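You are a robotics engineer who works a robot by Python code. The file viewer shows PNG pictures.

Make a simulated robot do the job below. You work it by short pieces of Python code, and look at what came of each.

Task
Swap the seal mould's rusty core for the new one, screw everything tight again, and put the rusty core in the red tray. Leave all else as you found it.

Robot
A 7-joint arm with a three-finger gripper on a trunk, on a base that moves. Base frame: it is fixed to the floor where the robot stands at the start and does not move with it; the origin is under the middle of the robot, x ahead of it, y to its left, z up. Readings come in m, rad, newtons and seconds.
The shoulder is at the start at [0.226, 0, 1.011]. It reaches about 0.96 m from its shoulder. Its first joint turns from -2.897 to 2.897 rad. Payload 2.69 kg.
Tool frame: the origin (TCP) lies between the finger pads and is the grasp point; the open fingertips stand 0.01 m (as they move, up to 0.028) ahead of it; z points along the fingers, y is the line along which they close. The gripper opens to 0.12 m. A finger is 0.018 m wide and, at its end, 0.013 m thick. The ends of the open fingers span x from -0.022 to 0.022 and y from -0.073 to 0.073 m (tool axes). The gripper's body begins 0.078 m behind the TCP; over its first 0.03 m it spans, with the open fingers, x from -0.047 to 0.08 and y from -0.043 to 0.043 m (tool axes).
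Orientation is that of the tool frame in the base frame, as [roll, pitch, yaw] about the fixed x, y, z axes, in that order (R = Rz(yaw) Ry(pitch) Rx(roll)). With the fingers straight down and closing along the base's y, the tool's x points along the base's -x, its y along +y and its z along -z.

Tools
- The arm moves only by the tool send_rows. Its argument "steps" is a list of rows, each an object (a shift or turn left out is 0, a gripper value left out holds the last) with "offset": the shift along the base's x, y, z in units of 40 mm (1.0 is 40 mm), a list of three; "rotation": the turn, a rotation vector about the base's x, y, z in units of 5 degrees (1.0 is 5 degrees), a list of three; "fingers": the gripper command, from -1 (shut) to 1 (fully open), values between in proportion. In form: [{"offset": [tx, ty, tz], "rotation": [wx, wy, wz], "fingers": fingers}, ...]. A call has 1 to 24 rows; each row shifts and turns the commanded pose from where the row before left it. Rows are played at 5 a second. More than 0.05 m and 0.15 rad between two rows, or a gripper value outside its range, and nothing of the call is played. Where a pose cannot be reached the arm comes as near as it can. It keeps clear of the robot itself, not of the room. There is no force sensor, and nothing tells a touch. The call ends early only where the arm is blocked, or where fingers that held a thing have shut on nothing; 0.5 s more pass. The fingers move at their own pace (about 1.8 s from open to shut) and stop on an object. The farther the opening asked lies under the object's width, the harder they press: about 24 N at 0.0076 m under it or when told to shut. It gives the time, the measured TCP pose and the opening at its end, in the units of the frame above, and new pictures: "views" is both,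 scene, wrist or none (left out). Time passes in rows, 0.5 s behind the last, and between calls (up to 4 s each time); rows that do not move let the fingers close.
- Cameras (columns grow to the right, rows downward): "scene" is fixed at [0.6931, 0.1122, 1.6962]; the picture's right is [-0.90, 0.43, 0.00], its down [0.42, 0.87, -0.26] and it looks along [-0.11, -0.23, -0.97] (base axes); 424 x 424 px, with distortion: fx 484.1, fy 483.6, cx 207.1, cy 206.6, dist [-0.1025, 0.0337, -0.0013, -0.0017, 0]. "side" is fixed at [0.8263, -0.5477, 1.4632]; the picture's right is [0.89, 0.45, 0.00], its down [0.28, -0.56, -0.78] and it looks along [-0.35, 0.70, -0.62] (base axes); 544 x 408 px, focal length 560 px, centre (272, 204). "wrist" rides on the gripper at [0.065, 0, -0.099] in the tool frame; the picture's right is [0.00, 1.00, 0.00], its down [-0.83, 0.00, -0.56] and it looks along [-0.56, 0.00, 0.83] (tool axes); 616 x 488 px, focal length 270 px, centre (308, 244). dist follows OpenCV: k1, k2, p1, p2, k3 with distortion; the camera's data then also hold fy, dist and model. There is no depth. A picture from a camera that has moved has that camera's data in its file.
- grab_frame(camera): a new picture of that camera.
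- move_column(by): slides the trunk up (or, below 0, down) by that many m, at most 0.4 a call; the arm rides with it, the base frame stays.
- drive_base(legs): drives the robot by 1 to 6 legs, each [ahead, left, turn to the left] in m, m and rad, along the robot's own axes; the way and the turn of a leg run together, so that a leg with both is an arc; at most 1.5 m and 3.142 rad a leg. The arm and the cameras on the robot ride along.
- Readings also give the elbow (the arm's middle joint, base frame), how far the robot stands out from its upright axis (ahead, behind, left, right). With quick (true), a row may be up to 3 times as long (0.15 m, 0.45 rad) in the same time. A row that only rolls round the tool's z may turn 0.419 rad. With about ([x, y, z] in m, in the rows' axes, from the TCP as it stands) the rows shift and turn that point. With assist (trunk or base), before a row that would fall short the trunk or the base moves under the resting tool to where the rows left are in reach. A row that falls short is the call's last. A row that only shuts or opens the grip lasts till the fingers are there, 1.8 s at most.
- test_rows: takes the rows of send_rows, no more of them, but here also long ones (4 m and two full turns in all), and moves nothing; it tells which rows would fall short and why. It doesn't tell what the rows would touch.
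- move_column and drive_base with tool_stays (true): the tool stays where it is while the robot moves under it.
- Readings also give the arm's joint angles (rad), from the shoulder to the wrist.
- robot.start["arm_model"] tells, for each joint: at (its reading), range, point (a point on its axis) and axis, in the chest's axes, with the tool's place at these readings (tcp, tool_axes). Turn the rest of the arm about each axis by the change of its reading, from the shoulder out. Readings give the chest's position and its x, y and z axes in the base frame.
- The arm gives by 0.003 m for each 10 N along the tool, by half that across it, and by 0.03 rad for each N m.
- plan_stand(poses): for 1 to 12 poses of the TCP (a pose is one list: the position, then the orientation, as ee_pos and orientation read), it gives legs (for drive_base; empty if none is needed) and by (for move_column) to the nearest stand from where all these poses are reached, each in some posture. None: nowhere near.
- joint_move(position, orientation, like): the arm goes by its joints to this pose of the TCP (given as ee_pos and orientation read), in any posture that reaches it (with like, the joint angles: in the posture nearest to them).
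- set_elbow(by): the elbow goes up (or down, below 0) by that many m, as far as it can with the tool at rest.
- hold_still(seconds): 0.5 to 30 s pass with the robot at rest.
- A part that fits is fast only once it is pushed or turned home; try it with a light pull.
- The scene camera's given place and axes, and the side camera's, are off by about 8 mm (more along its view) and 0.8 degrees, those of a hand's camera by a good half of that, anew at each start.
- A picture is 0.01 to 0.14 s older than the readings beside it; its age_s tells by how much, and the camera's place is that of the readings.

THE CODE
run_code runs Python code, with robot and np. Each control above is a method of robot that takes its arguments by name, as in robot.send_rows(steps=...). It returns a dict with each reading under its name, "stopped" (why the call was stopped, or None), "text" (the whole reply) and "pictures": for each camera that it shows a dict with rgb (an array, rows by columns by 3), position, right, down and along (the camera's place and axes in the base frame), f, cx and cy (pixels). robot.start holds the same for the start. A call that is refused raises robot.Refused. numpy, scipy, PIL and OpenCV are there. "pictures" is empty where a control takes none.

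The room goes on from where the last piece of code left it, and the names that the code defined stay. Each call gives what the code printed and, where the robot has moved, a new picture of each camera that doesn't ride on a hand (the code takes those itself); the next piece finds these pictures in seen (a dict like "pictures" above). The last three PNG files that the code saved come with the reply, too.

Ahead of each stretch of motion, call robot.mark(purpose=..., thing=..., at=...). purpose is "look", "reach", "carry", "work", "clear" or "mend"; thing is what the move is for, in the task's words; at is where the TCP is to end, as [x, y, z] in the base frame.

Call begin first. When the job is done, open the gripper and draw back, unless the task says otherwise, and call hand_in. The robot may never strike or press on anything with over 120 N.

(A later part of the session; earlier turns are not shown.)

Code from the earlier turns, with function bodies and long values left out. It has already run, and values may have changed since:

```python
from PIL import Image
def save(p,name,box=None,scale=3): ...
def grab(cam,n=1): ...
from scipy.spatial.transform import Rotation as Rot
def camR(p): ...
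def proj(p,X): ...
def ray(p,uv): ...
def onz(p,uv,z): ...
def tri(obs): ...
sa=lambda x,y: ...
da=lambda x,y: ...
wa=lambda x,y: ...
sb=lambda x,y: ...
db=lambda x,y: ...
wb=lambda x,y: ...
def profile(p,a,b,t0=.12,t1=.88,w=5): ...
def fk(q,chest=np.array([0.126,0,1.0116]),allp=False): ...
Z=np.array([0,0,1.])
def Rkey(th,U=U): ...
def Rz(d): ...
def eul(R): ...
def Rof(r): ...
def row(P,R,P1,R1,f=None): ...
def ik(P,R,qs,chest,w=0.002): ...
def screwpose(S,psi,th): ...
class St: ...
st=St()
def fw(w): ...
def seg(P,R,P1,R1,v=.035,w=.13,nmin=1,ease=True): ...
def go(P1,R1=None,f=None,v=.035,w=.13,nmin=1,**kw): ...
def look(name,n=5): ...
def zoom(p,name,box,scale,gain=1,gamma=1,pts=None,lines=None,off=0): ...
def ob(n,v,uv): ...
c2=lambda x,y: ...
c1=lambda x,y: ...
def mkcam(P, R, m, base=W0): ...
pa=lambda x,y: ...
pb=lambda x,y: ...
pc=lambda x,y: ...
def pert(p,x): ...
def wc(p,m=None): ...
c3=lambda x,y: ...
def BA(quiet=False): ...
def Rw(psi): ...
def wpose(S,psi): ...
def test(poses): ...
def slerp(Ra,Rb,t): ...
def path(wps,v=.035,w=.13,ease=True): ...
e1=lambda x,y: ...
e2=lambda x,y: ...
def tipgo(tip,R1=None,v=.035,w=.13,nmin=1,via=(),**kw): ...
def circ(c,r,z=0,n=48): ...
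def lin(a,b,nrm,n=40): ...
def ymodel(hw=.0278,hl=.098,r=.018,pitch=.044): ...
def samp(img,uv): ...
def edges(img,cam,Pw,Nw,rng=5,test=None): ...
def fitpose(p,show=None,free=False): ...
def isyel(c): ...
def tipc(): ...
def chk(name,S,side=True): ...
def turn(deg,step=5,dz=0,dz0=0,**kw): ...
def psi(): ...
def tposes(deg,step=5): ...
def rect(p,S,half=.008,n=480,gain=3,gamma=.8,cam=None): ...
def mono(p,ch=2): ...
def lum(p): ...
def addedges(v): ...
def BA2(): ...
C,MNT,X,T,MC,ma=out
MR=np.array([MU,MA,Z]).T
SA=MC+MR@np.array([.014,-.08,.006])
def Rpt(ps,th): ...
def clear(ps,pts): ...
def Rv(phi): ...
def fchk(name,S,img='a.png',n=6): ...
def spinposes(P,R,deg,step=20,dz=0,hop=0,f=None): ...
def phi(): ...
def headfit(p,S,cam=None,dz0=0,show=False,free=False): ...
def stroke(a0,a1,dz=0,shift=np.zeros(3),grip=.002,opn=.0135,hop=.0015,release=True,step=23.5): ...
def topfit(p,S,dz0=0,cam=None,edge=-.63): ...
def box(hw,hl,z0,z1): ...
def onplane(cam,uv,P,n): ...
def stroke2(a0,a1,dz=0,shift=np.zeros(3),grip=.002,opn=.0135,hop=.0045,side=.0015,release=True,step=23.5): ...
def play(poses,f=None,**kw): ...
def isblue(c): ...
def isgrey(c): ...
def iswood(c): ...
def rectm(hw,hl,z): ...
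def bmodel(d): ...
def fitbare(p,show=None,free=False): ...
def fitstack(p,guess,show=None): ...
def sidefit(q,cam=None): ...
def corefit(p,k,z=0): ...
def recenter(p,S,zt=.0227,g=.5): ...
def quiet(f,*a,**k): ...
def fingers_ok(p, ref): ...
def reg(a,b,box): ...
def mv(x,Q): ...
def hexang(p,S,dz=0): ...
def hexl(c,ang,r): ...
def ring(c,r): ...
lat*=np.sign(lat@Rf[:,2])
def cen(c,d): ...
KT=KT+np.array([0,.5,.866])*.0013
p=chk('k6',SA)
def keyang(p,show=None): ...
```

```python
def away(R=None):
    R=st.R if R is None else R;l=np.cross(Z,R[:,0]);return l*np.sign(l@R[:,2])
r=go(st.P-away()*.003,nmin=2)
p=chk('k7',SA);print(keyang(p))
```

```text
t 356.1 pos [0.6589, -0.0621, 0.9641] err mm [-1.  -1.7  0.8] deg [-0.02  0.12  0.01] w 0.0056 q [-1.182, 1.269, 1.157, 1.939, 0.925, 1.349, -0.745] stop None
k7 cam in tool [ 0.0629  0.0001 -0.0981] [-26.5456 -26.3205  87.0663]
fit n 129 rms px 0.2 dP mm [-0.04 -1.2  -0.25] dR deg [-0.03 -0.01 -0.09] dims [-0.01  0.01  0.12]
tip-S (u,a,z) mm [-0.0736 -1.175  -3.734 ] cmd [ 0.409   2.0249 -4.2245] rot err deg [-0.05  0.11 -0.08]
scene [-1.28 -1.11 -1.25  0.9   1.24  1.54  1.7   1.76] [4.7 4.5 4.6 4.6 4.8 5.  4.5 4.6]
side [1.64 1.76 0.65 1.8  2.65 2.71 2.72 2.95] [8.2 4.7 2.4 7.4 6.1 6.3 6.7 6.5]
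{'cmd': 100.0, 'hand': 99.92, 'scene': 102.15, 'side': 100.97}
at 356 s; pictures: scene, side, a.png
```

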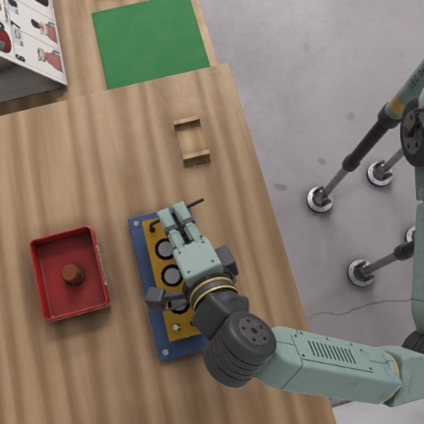

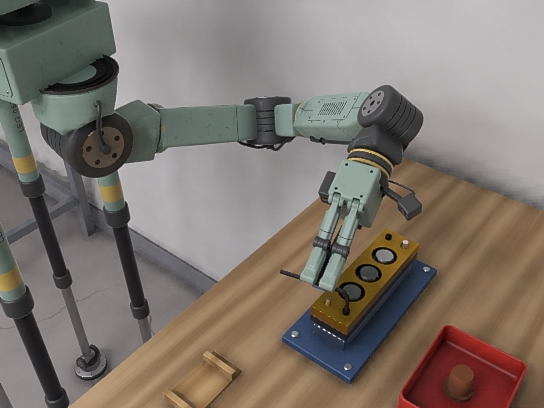

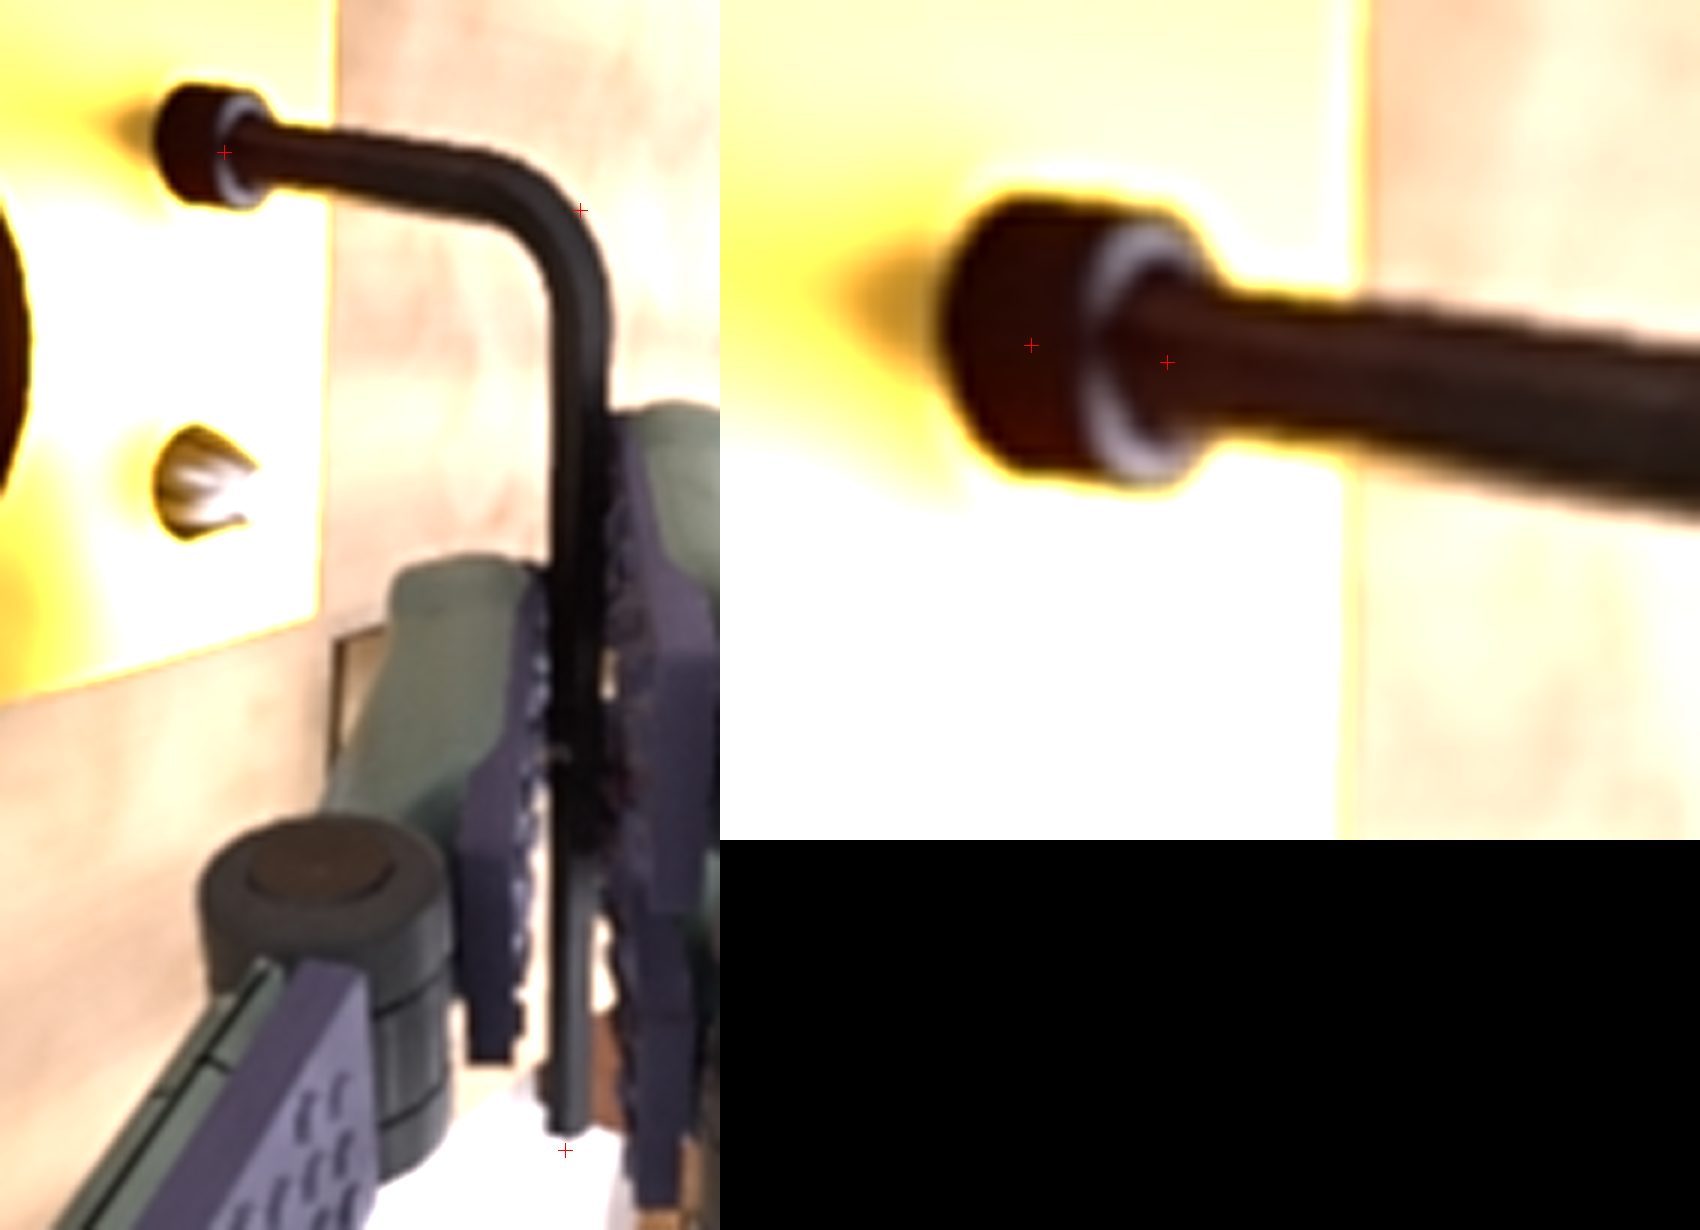

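```python
r=tipgo(tipc()-away()*.001,Rz(-3)@st.R,nmin=2)
p=chk('k8',SA);print(keyang(p))
```

```text
t 357.0 pos [0.6591, -0.0586, 0.9644] err mm [-1.9 -1.2  1.1] deg [-0.12 -0.51 -0.08] w 0.0056 q [-1.157, 1.271, 1.152, 1.897, 0.901, 1.396, -0.693] stop None
k8 cam in tool [ 0.0655  0.0015 -0.0975] [-26.62   -26.4376  86.8509]
fit n 143 rms px 0.19 dP mm [ 0.29 -1.78 -0.91] dR deg [-0.01  0.03 -0.11] dims [-0.02  0.01  0.12]
tip-S (u,a,z) mm [-0.3528 -0.398  -3.6779] cmd [ 0.2547  3.0459 -4.2245] rot err deg [-0.13 -0.48 -0.19]
scene [-0.81 -1.13 -0.8   1.24  1.52  1.43  1.64  1.54] [4.7 4.3 4.4 4.2 4.5 4.6 4.6 4.6]
side [3.78 2.62 0.75 1.91 2.06 2.66 2.81 2.72] [5.  3.7 2.4 7.6 7.9 7.  7.3 7.9]
{'cmd': 97.0, 'hand': 96.81, 'scene': 98.81, 'side': 96.87}
at 357 s; pictures: scene, side, a.png
```

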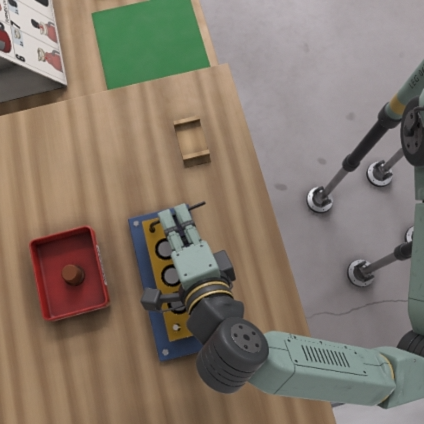

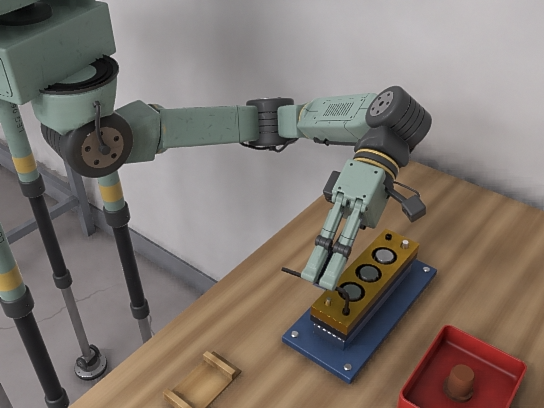

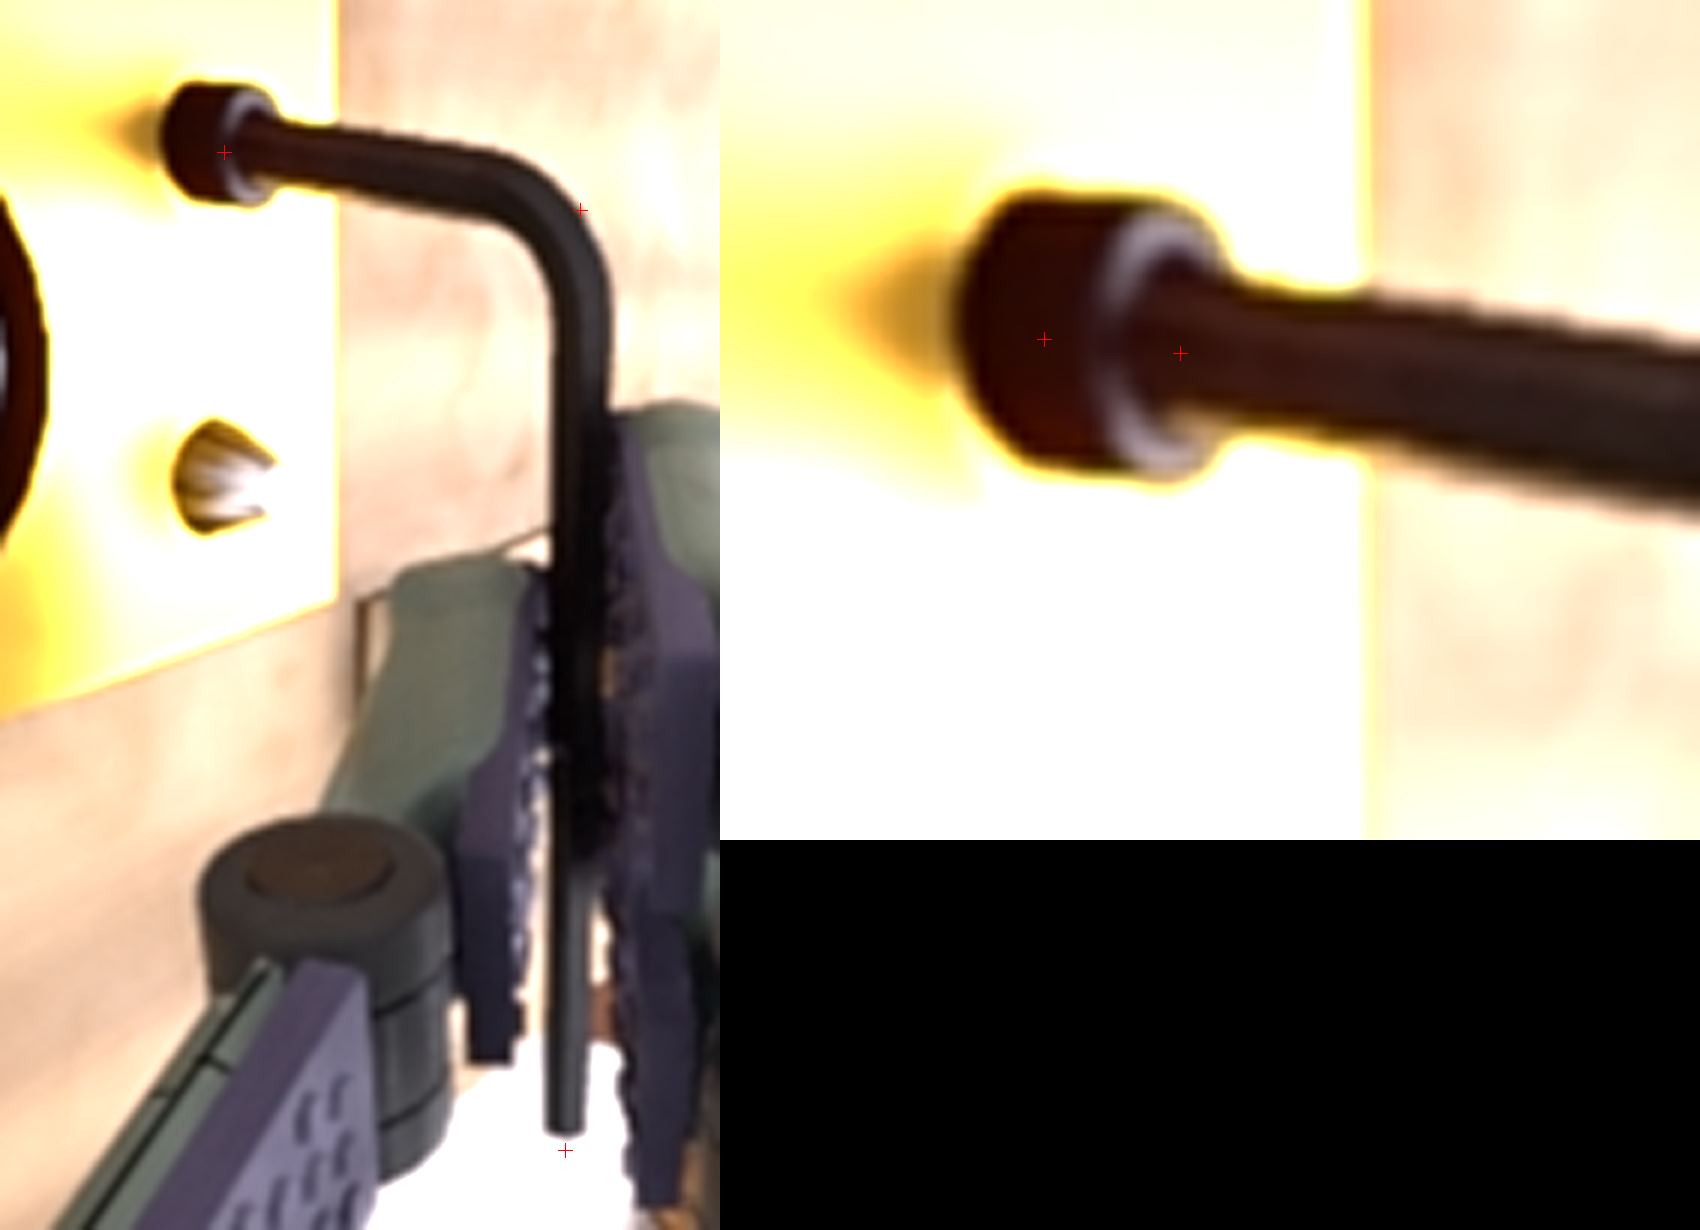

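```python
r=turn(-7,step=2.5)
p=chk('k9',SA);print(keyang(p))
```

```text
t 358.0 pos [0.6623, -0.0565, 0.9632] err mm [-1.5 -3.5 -0.1] deg [-0.37 -0.28  0.15] w 0.0056 q [-1.1, 1.281, 1.141, 1.805, 0.848, 1.497, -0.597] stop None
k9 cam in tool [ 0.0645 -0.0011 -0.0995] [-26.4047 -26.4196  86.7839]
fit n 155 rms px 0.22 dP mm [-0.4   0.17  0.13] dR deg [0.12 0.01 0.01] dims [-0.04  0.01  0.09]
tip-S (u,a,z) mm [-0.6354 -0.6373 -3.9339] cmd [ 0.2257  3.078  -4.2245] rot err deg [-0.25 -0.26  0.16]
scene [-1.42 -1.74 -1.23  0.79  1.44  1.64  1.58  1.74] [4.  3.9 4.1 3.9 4.3 4.8 4.6 4.3]
side [ 1.56  2.76 -7.09  2.2   2.6   3.06  3.03  3.13] [8.8 3.6 9.  6.9 7.3 6.9 6.7 7.1]
{'cmd': 90.0, 'hand': 90.16, 'scene': 92.62, 'side': 93.19}
at 358 s; pictures: scene, side, a.png
```

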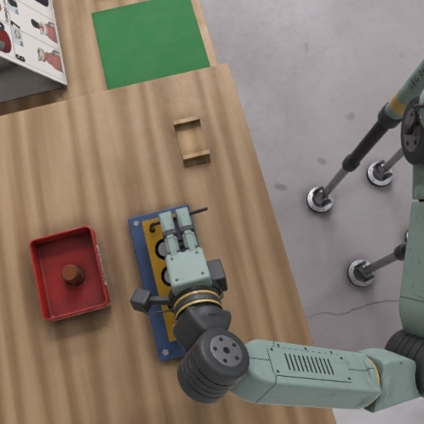

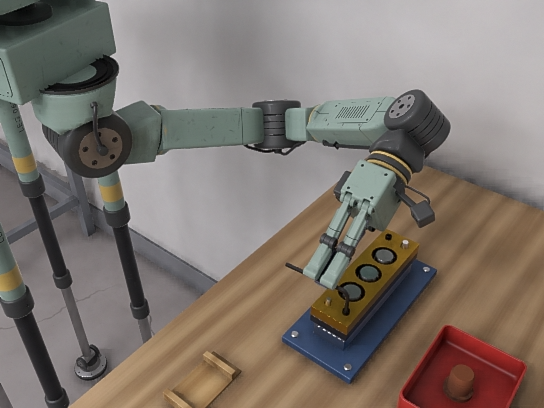

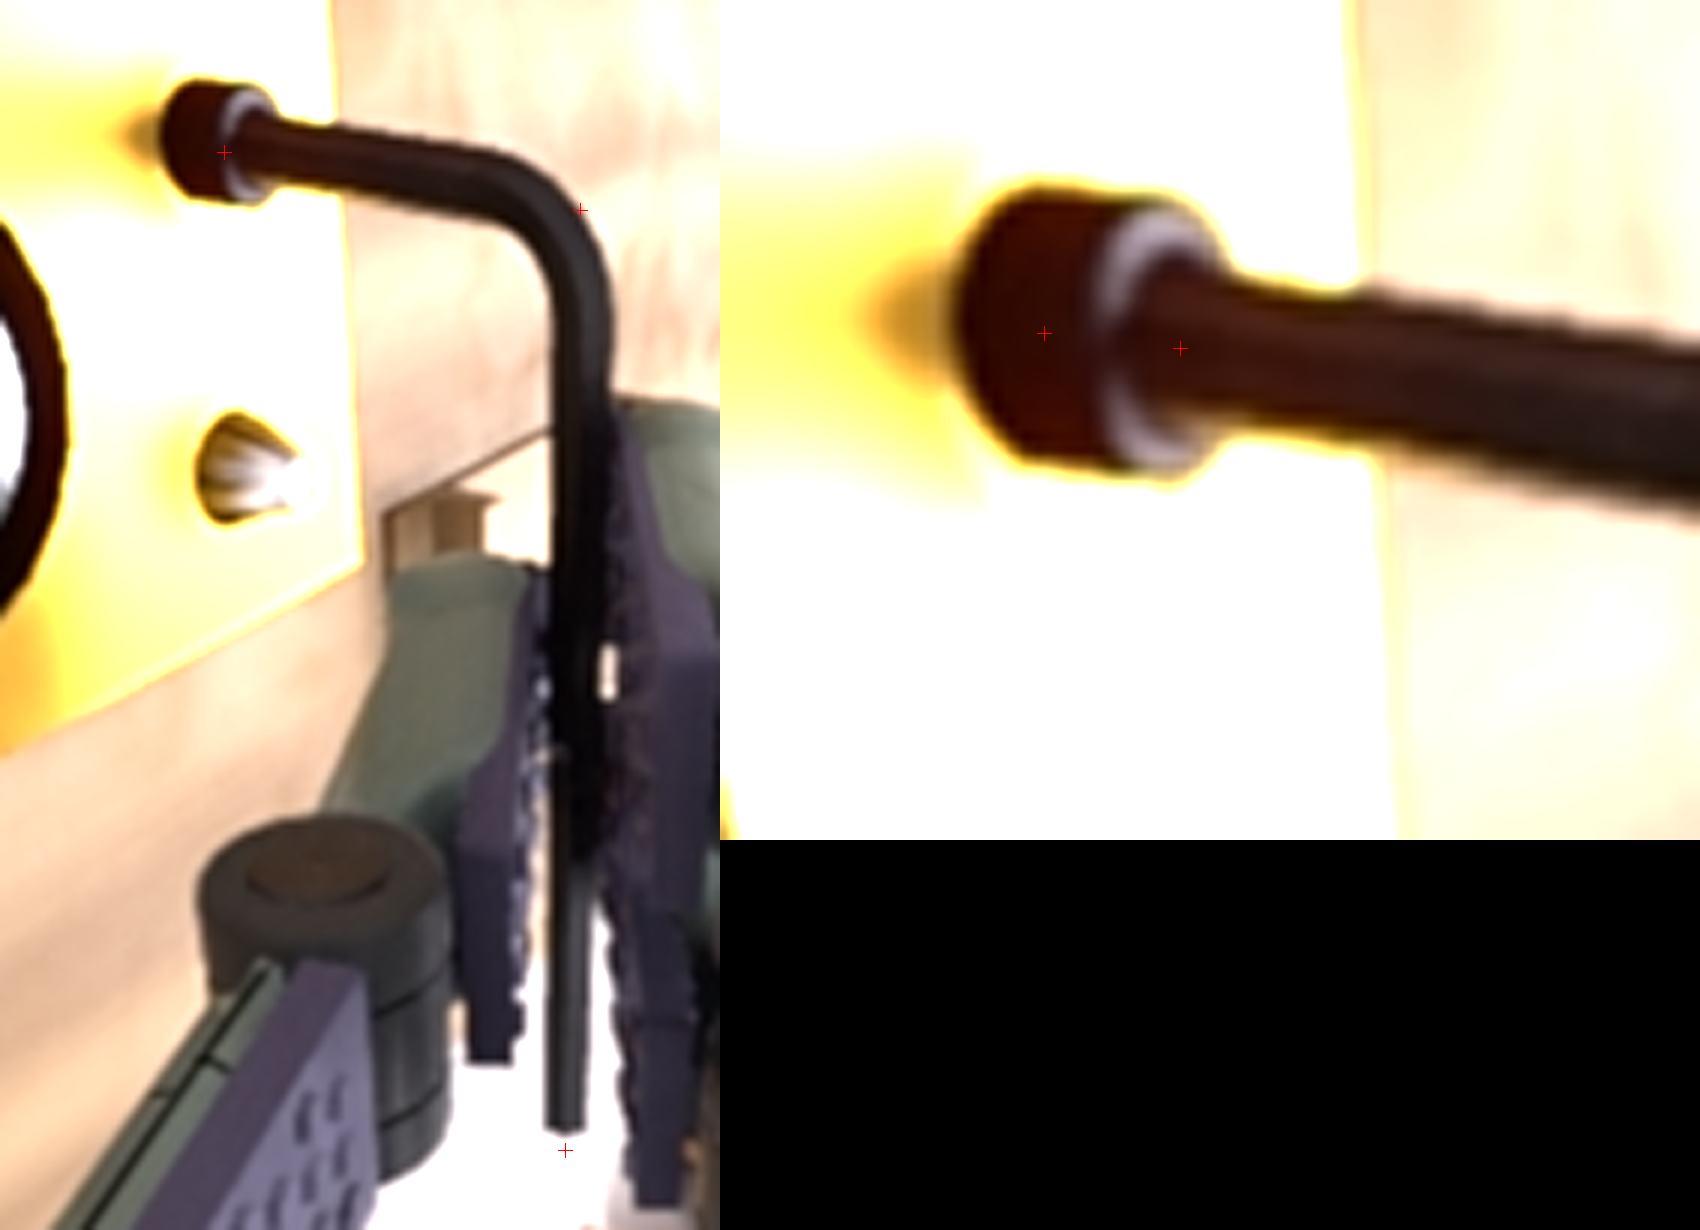

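```python
r=turn(-8,step=2.7)
p=chk('k10',SA);print(keyang(p))
```

```text
t 358.8 pos [0.6655, -0.0512, 0.9638] err mm [-2.1 -2.7  0.5] deg [-0.21 -0.17  0.31] w 0.0056 q [-1.026, 1.3, 1.133, 1.691, 0.799, 1.621, -0.492] stop None
k10 cam in tool [ 0.0638 -0.0009 -0.0981] [-26.6397 -26.4833  86.9873]
fit n 166 rms px 0.2 dP mm [-0.11 -0.88 -0.47] dR deg [ 0.1  -0.03 -0.04] dims [-0.01  0.01  0.12]
tip-S (u,a,z) mm [-0.9513 -0.8234 -4.0395] cmd [ 0.1837  3.0473 -4.2245] rot err deg [-0.1  -0.2   0.27]
scene [-2.13 -2.16 -1.8   1.41  1.62  2.1   2.19  2.55] [3.5 3.5 3.9 3.7 4.2 4.4 4.1 4.4]
side [2.39 1.26 0.39 2.91 3.5  3.84 4.   4.64] [7.9 6.9 4.1 7.1 7.  6.7 7.1 7. ]
{'cmd': 82.0, 'hand': 82.27, 'scene': 85.65, 'side': 84.35}
at 359 s; pictures: scene, side, a.png
```

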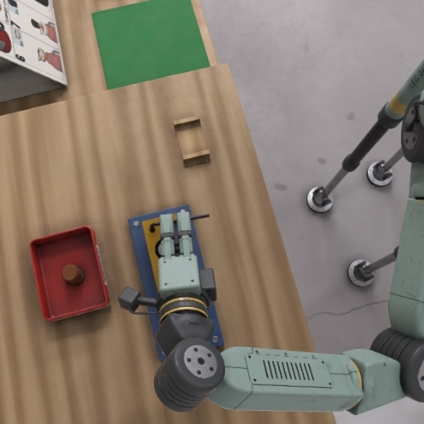

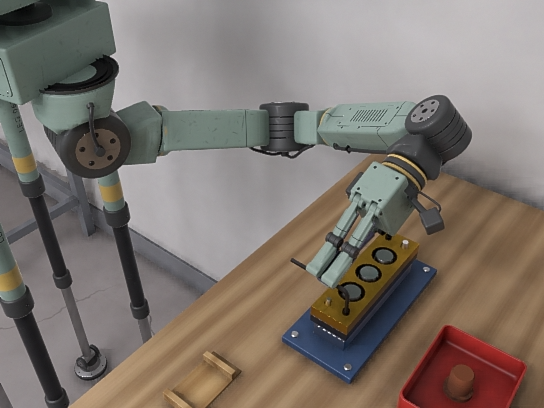

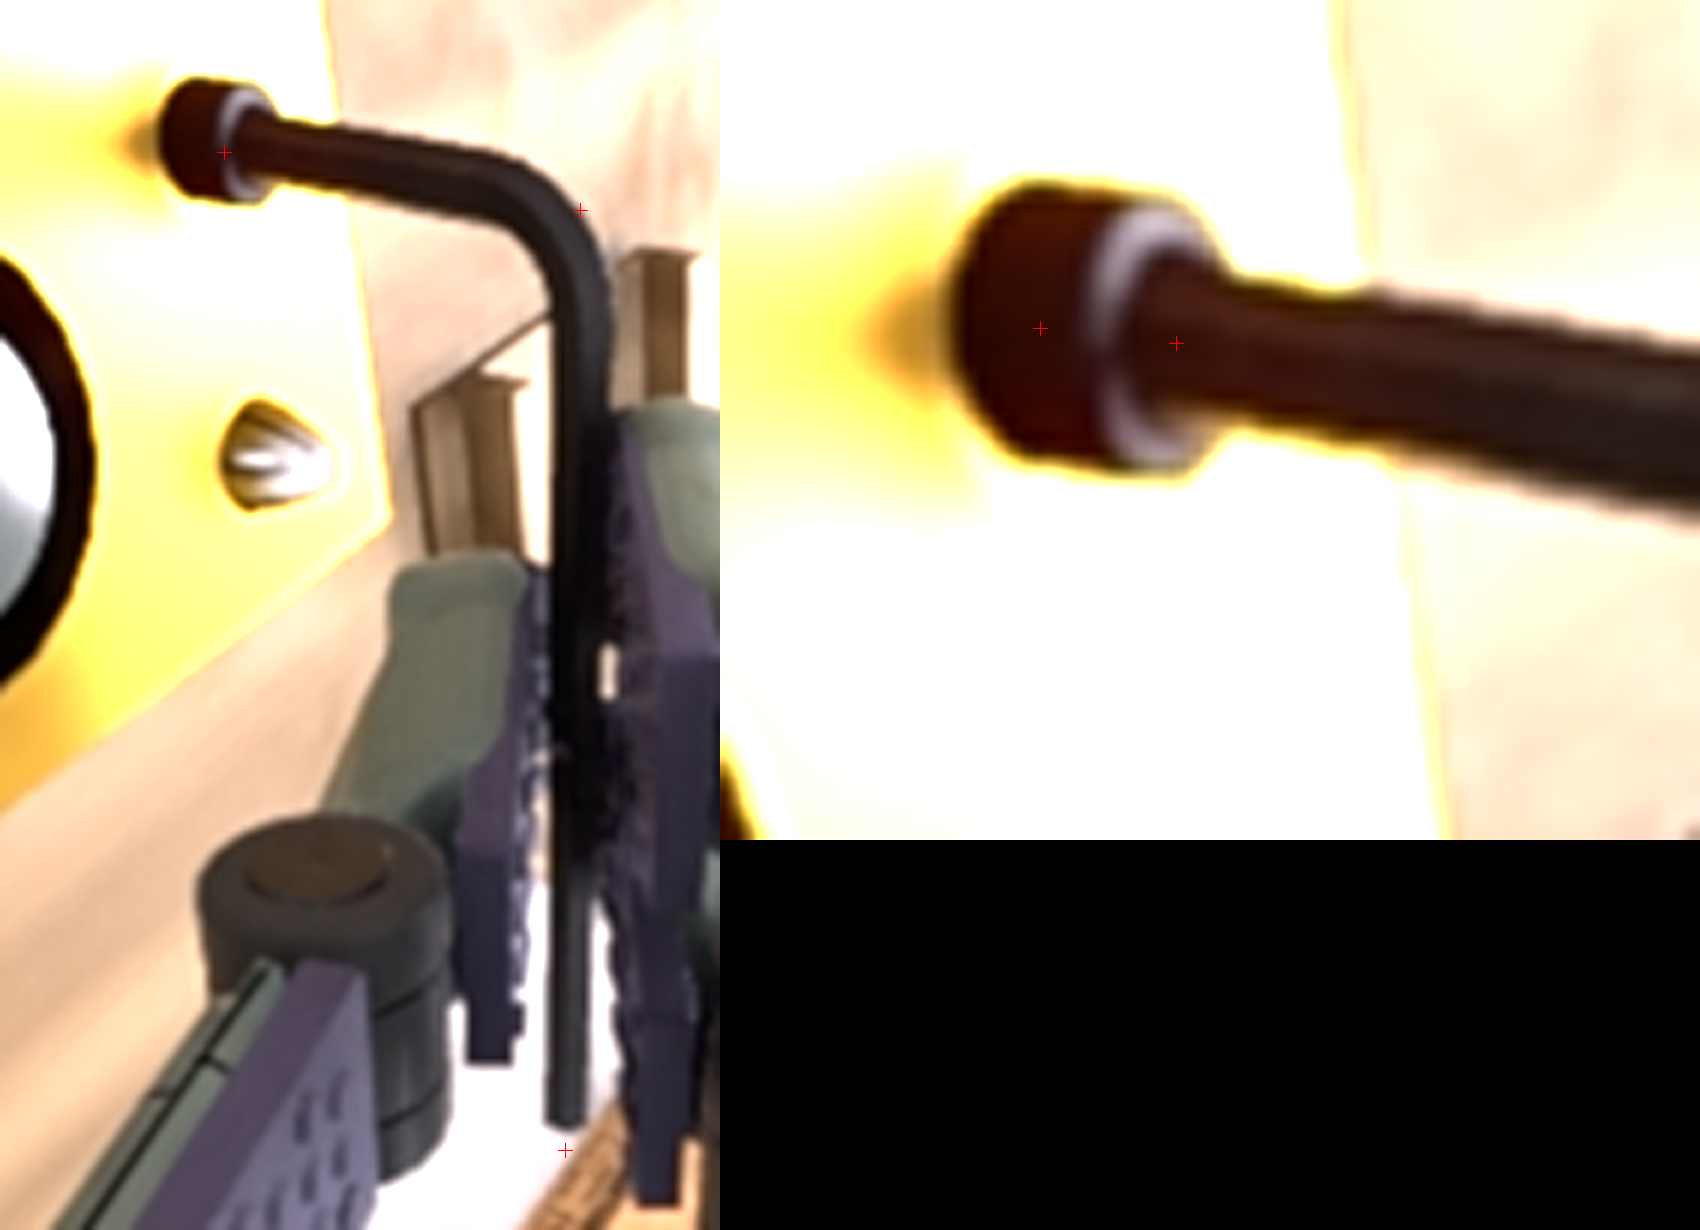

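```python
r=tipgo(tipc()-away()*.0005,Rz(-6)@st.R,nmin=3)
p=chk('k11',SA);print(keyang(p,'b.png'))
```

```text
t 359.6 pos [0.6683, -0.0488, 0.963] err mm [-2.7 -3.8 -0.3] deg [ 0.06 -0.22  0.18] w 0.0056 q [-0.967, 1.321, 1.131, 1.604, 0.77, 1.716, -0.417] stop None
k11 cam in tool [ 0.0649  0.0008 -0.0986] [-26.6345 -26.2907  86.7849]
fit n 174 rms px 0.21 dP mm [-0.07 -0.49  0.22] dR deg [-0.    0.02 -0.  ] dims [-0.01  0.01  0.1 ]
tip-S (u,a,z) mm [-1.3785 -1.085  -4.2489] cmd [ 0.2036  3.5466 -4.2245] rot err deg [ 0.06 -0.2   0.17]
scene [-2.73 -2.66 -2.32  2.46  2.66  2.71  3.18  3.69] [3.3 3.4 3.6 3.7 4.1 4.3 4.1 4.3]
side [ 0.57 -0.3   0.59  3.74  4.5   4.85  5.07  5.49] [11.2  9.2  3.9  6.7  6.8  6.7  6.7  6.8]
{'cmd': 76.0, 'hand': 76.17, 'scene': 80.81, 'side': 79.95}
at 360 s; pictures: scene, side, a.png, b.png
```

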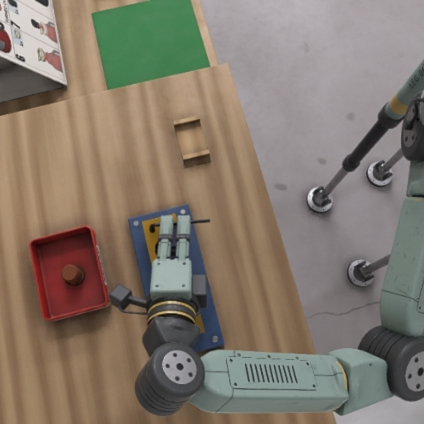

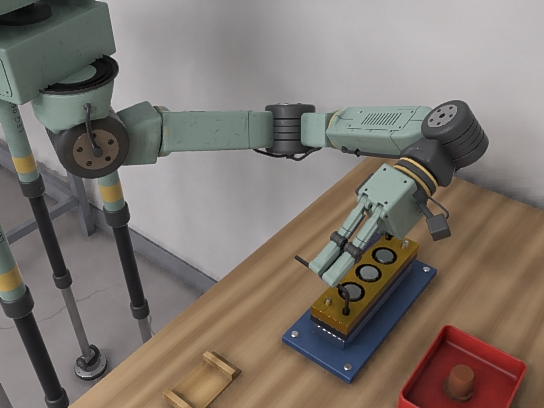

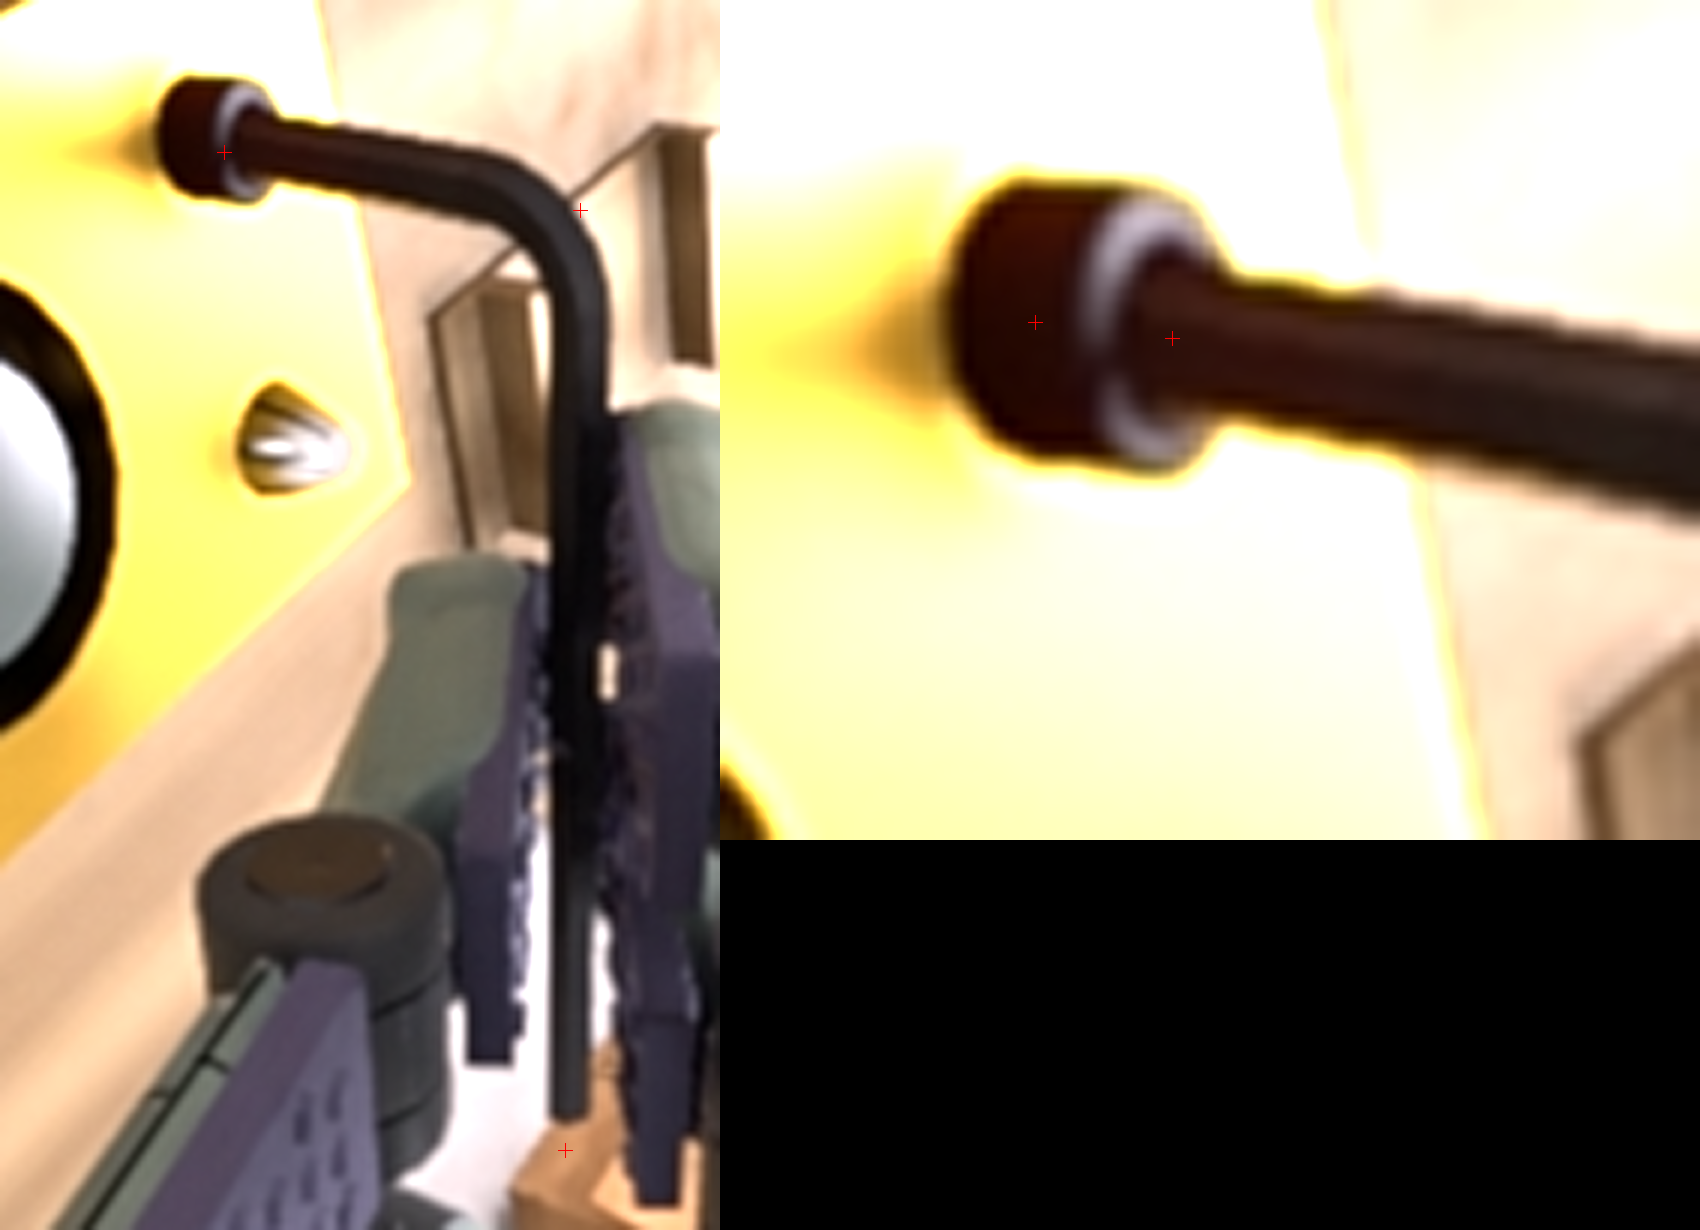

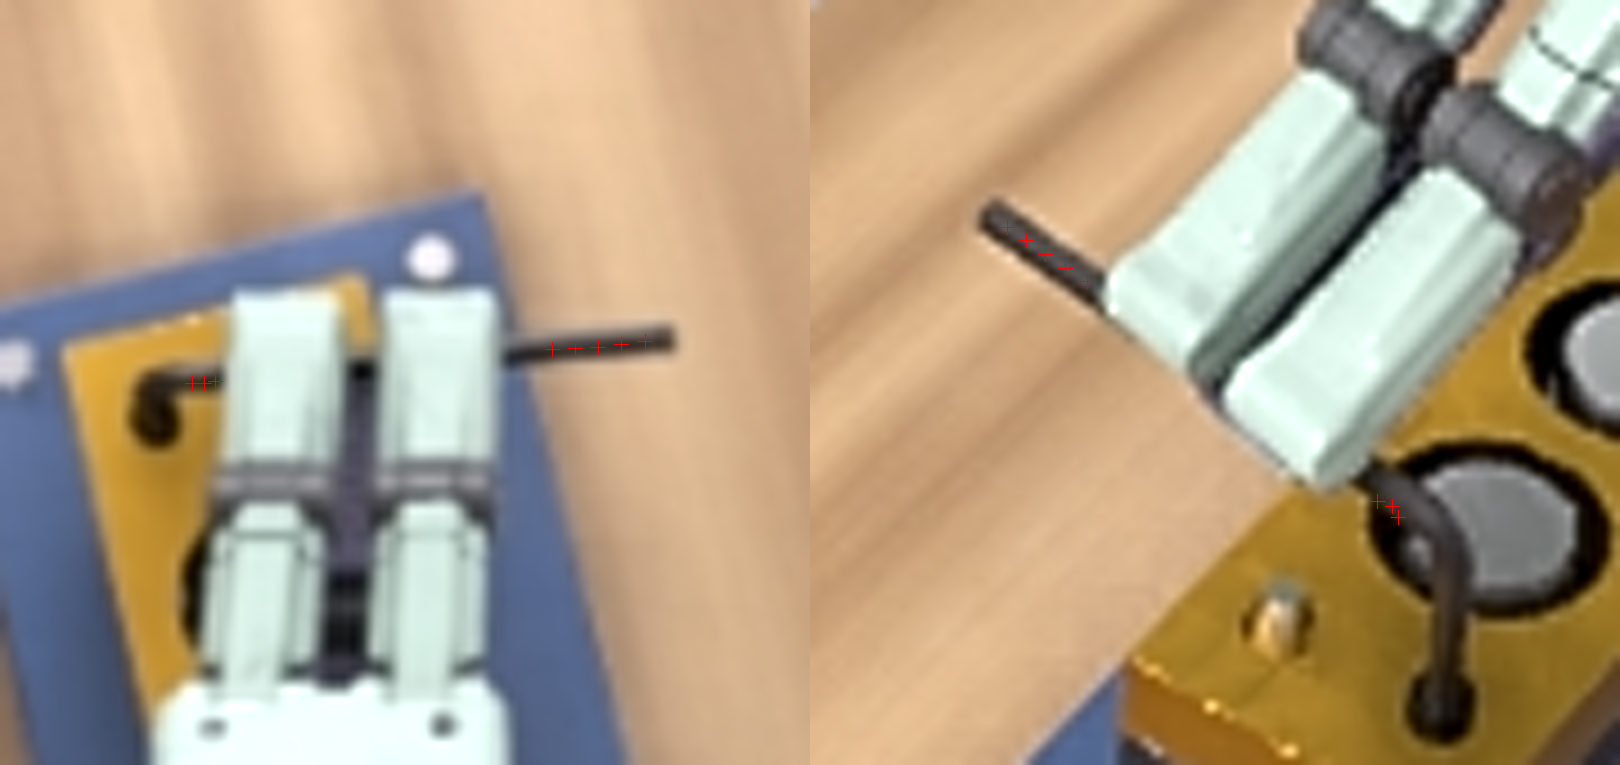

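```python
r=tipgo(tipc()-away()*.0012,Rz(-3)@st.R,nmin=2)
p=chk('k12',SA);print(keyang(p,'b.png'))
```

```text
t 360.2 pos [0.6705, -0.0479, 0.964] err mm [-2.8 -5.4  0.7] deg [-0.07  0.04  0.02] w 0.0056 q [-0.935, 1.33, 1.131, 1.56, 0.756, 1.765, -0.38] stop None
k12 cam in tool [ 0.0633 -0.0005 -0.0996] [-26.4645 -26.2032  86.7827]
fit n 183 rms px 0.21 dP mm [-0.48  0.04 -0.72] dR deg [0.15 0.   0.06] dims [-0.01  0.01  0.1 ]
tip-S (u,a,z) mm [-1.5798 -1.0997 -4.3083] cmd [ 0.509   4.7598 -4.2245] rot err deg [0.08 0.04 0.08]
scene [-2.85 -2.77 -2.7   2.05  2.6   2.87  3.32  3.65] [3.2 3.2 3.2 3.5 4.1 4.3 3.9 3.7]
side [ 0.39 -1.14  0.54  4.21  4.46  5.37  5.58  6.17] [11.9 11.4  4.7  6.8  7.   6.5  7.   6.6]
{'cmd': 73.0, 'hand': 73.08, 'scene': 77.87, 'side': 77.54}
at 360 s; pictures: scene, side, a.png, b.png
```

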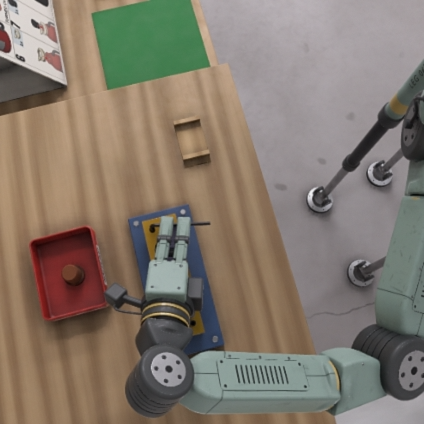

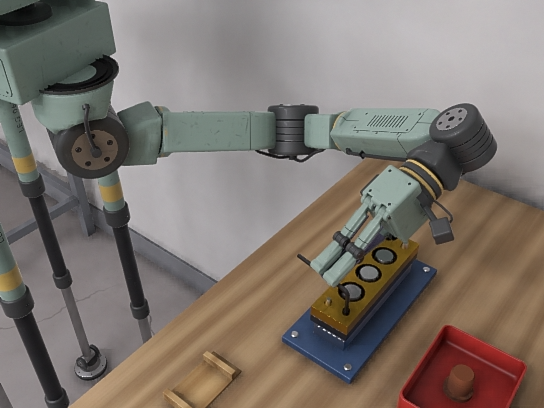

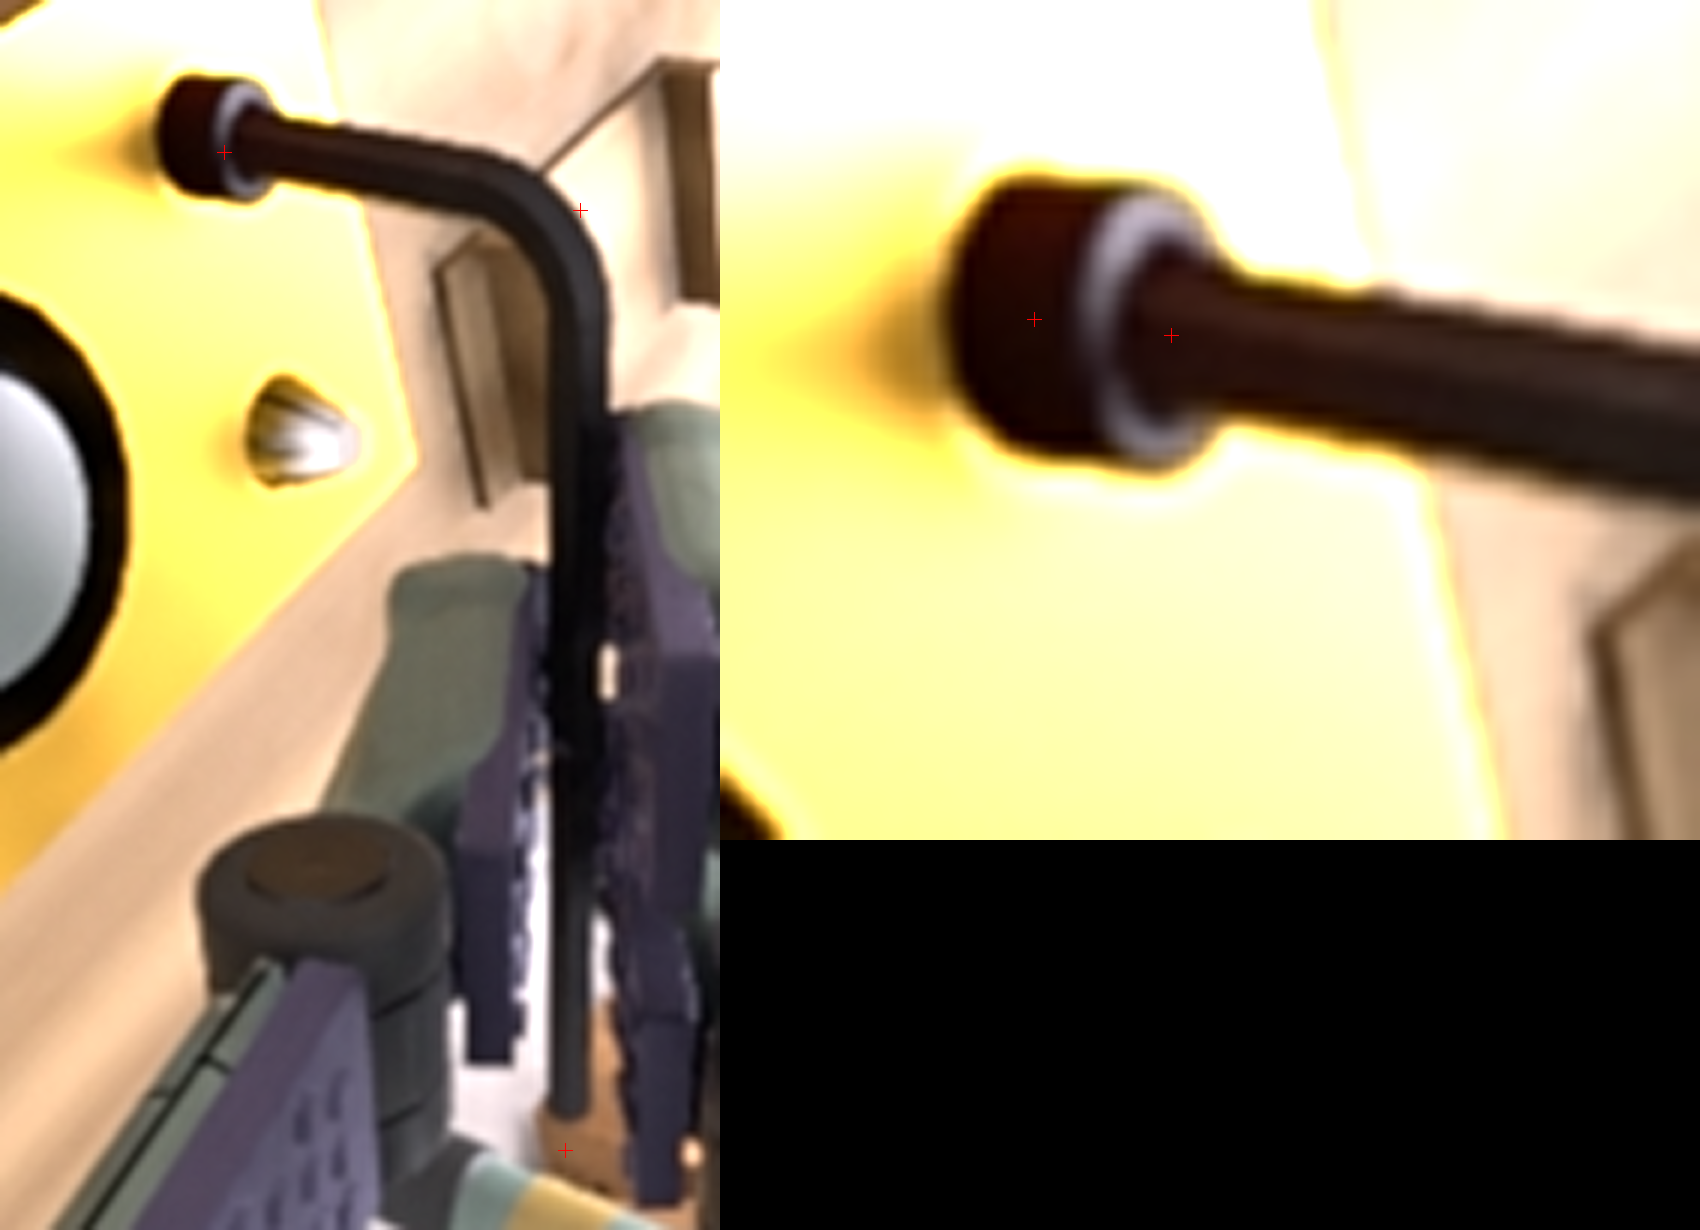

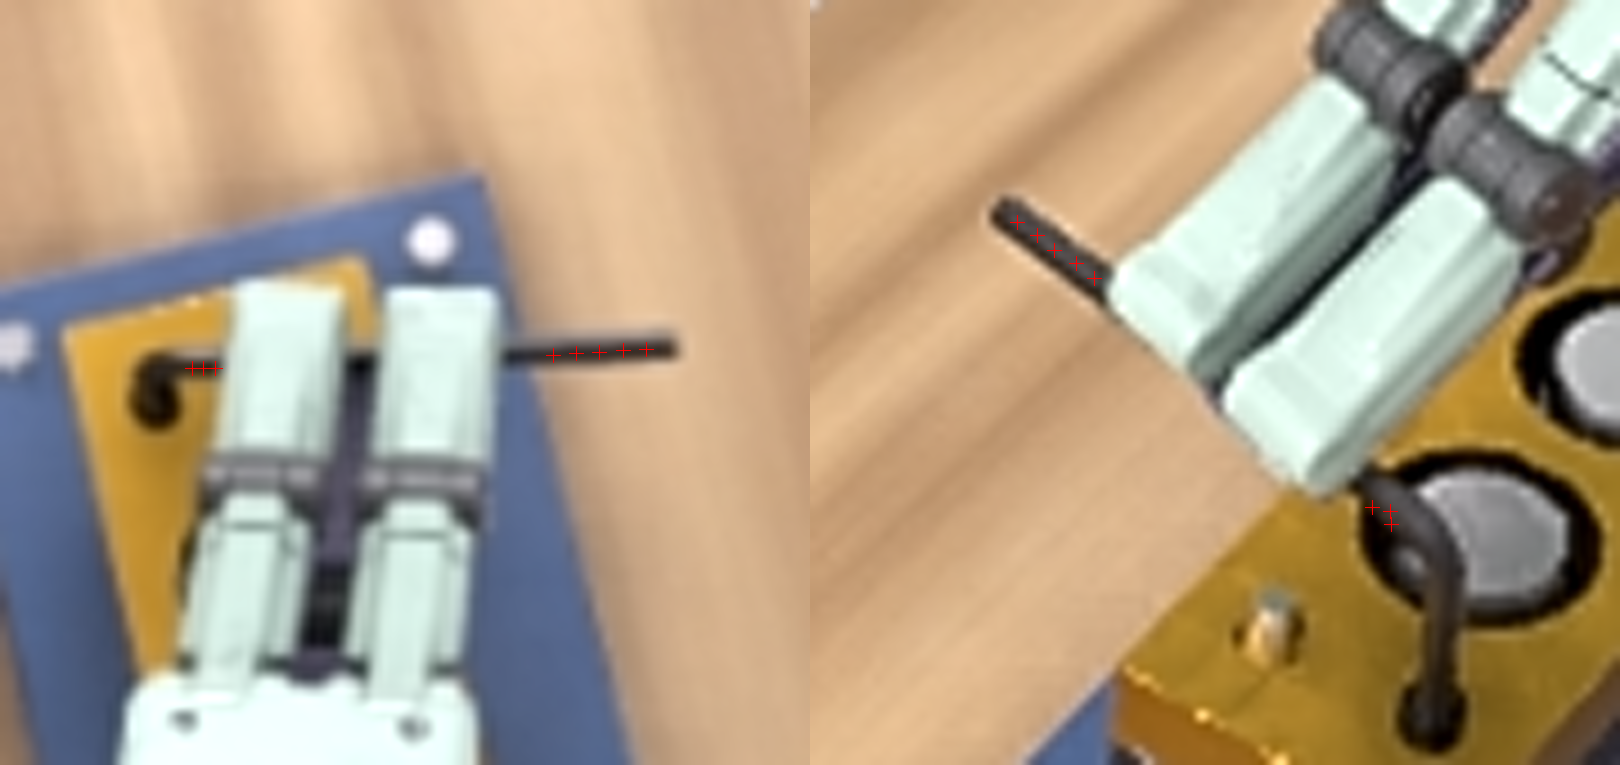

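```python
t1=SA+MR@np.array([-.0009,-.001,-.004]);R1=Rz(2)@st.R
robot.mark(purpose='clear',thing='first screw',at=(t1+Z*.015-R1@KT).tolist())
ps=[(t1-R1@KT,R1),(t1+Z*.002-R1@KT,R1),(t1+Z*.007-R1@KT,R1),(t1+Z*.015-R1@KT,R1)]
r=play(ps)
p=chk('k13',SA);print(keyang(p,'b.png'));p13=p
```

```text
t 361.3 pos [0.6688, -0.049, 0.9793] err mm [-0.8 -0.2  0.8] deg [ 0.11 -0.25 -0.08] w 0.0056 q [-0.946, 1.349, 1.112, 1.583, 0.747, 1.738, -0.422] stop None
k13 cam in tool [ 0.0653 -0.0006 -0.099 ] [-26.4723 -26.3459  86.8474]
fit n 177 rms px 0.18 dP mm [-0.51  0.08 -0.11] dR deg [ 0.09  0.02 -0.1 ] dims [-0.    0.02  0.1 ]
tip-S (u,a,z) mm [-2.0346 -1.3846 11.6543] cmd [-0.8586 -1.0357 10.9755] rot err deg [ 0.2  -0.23 -0.19]
scene [-2.47 -2.44 -2.25  2.27  2.82  2.96  3.11  3.24] [3.6 3.6 3.9 3.9 4.6 4.3 4.  3.7]
side [-3.07 -2.94 -2.7   4.47  4.79  5.18  5.93  6.48] [6.7 6.8 7.3 6.5 6.9 6.8 6.6 6.5]
{'cmd': 75.0, 'hand': 74.81, 'scene': 79.23, 'side': 81.79}
at 361 s; pictures: scene, side, a.png, b.png
```

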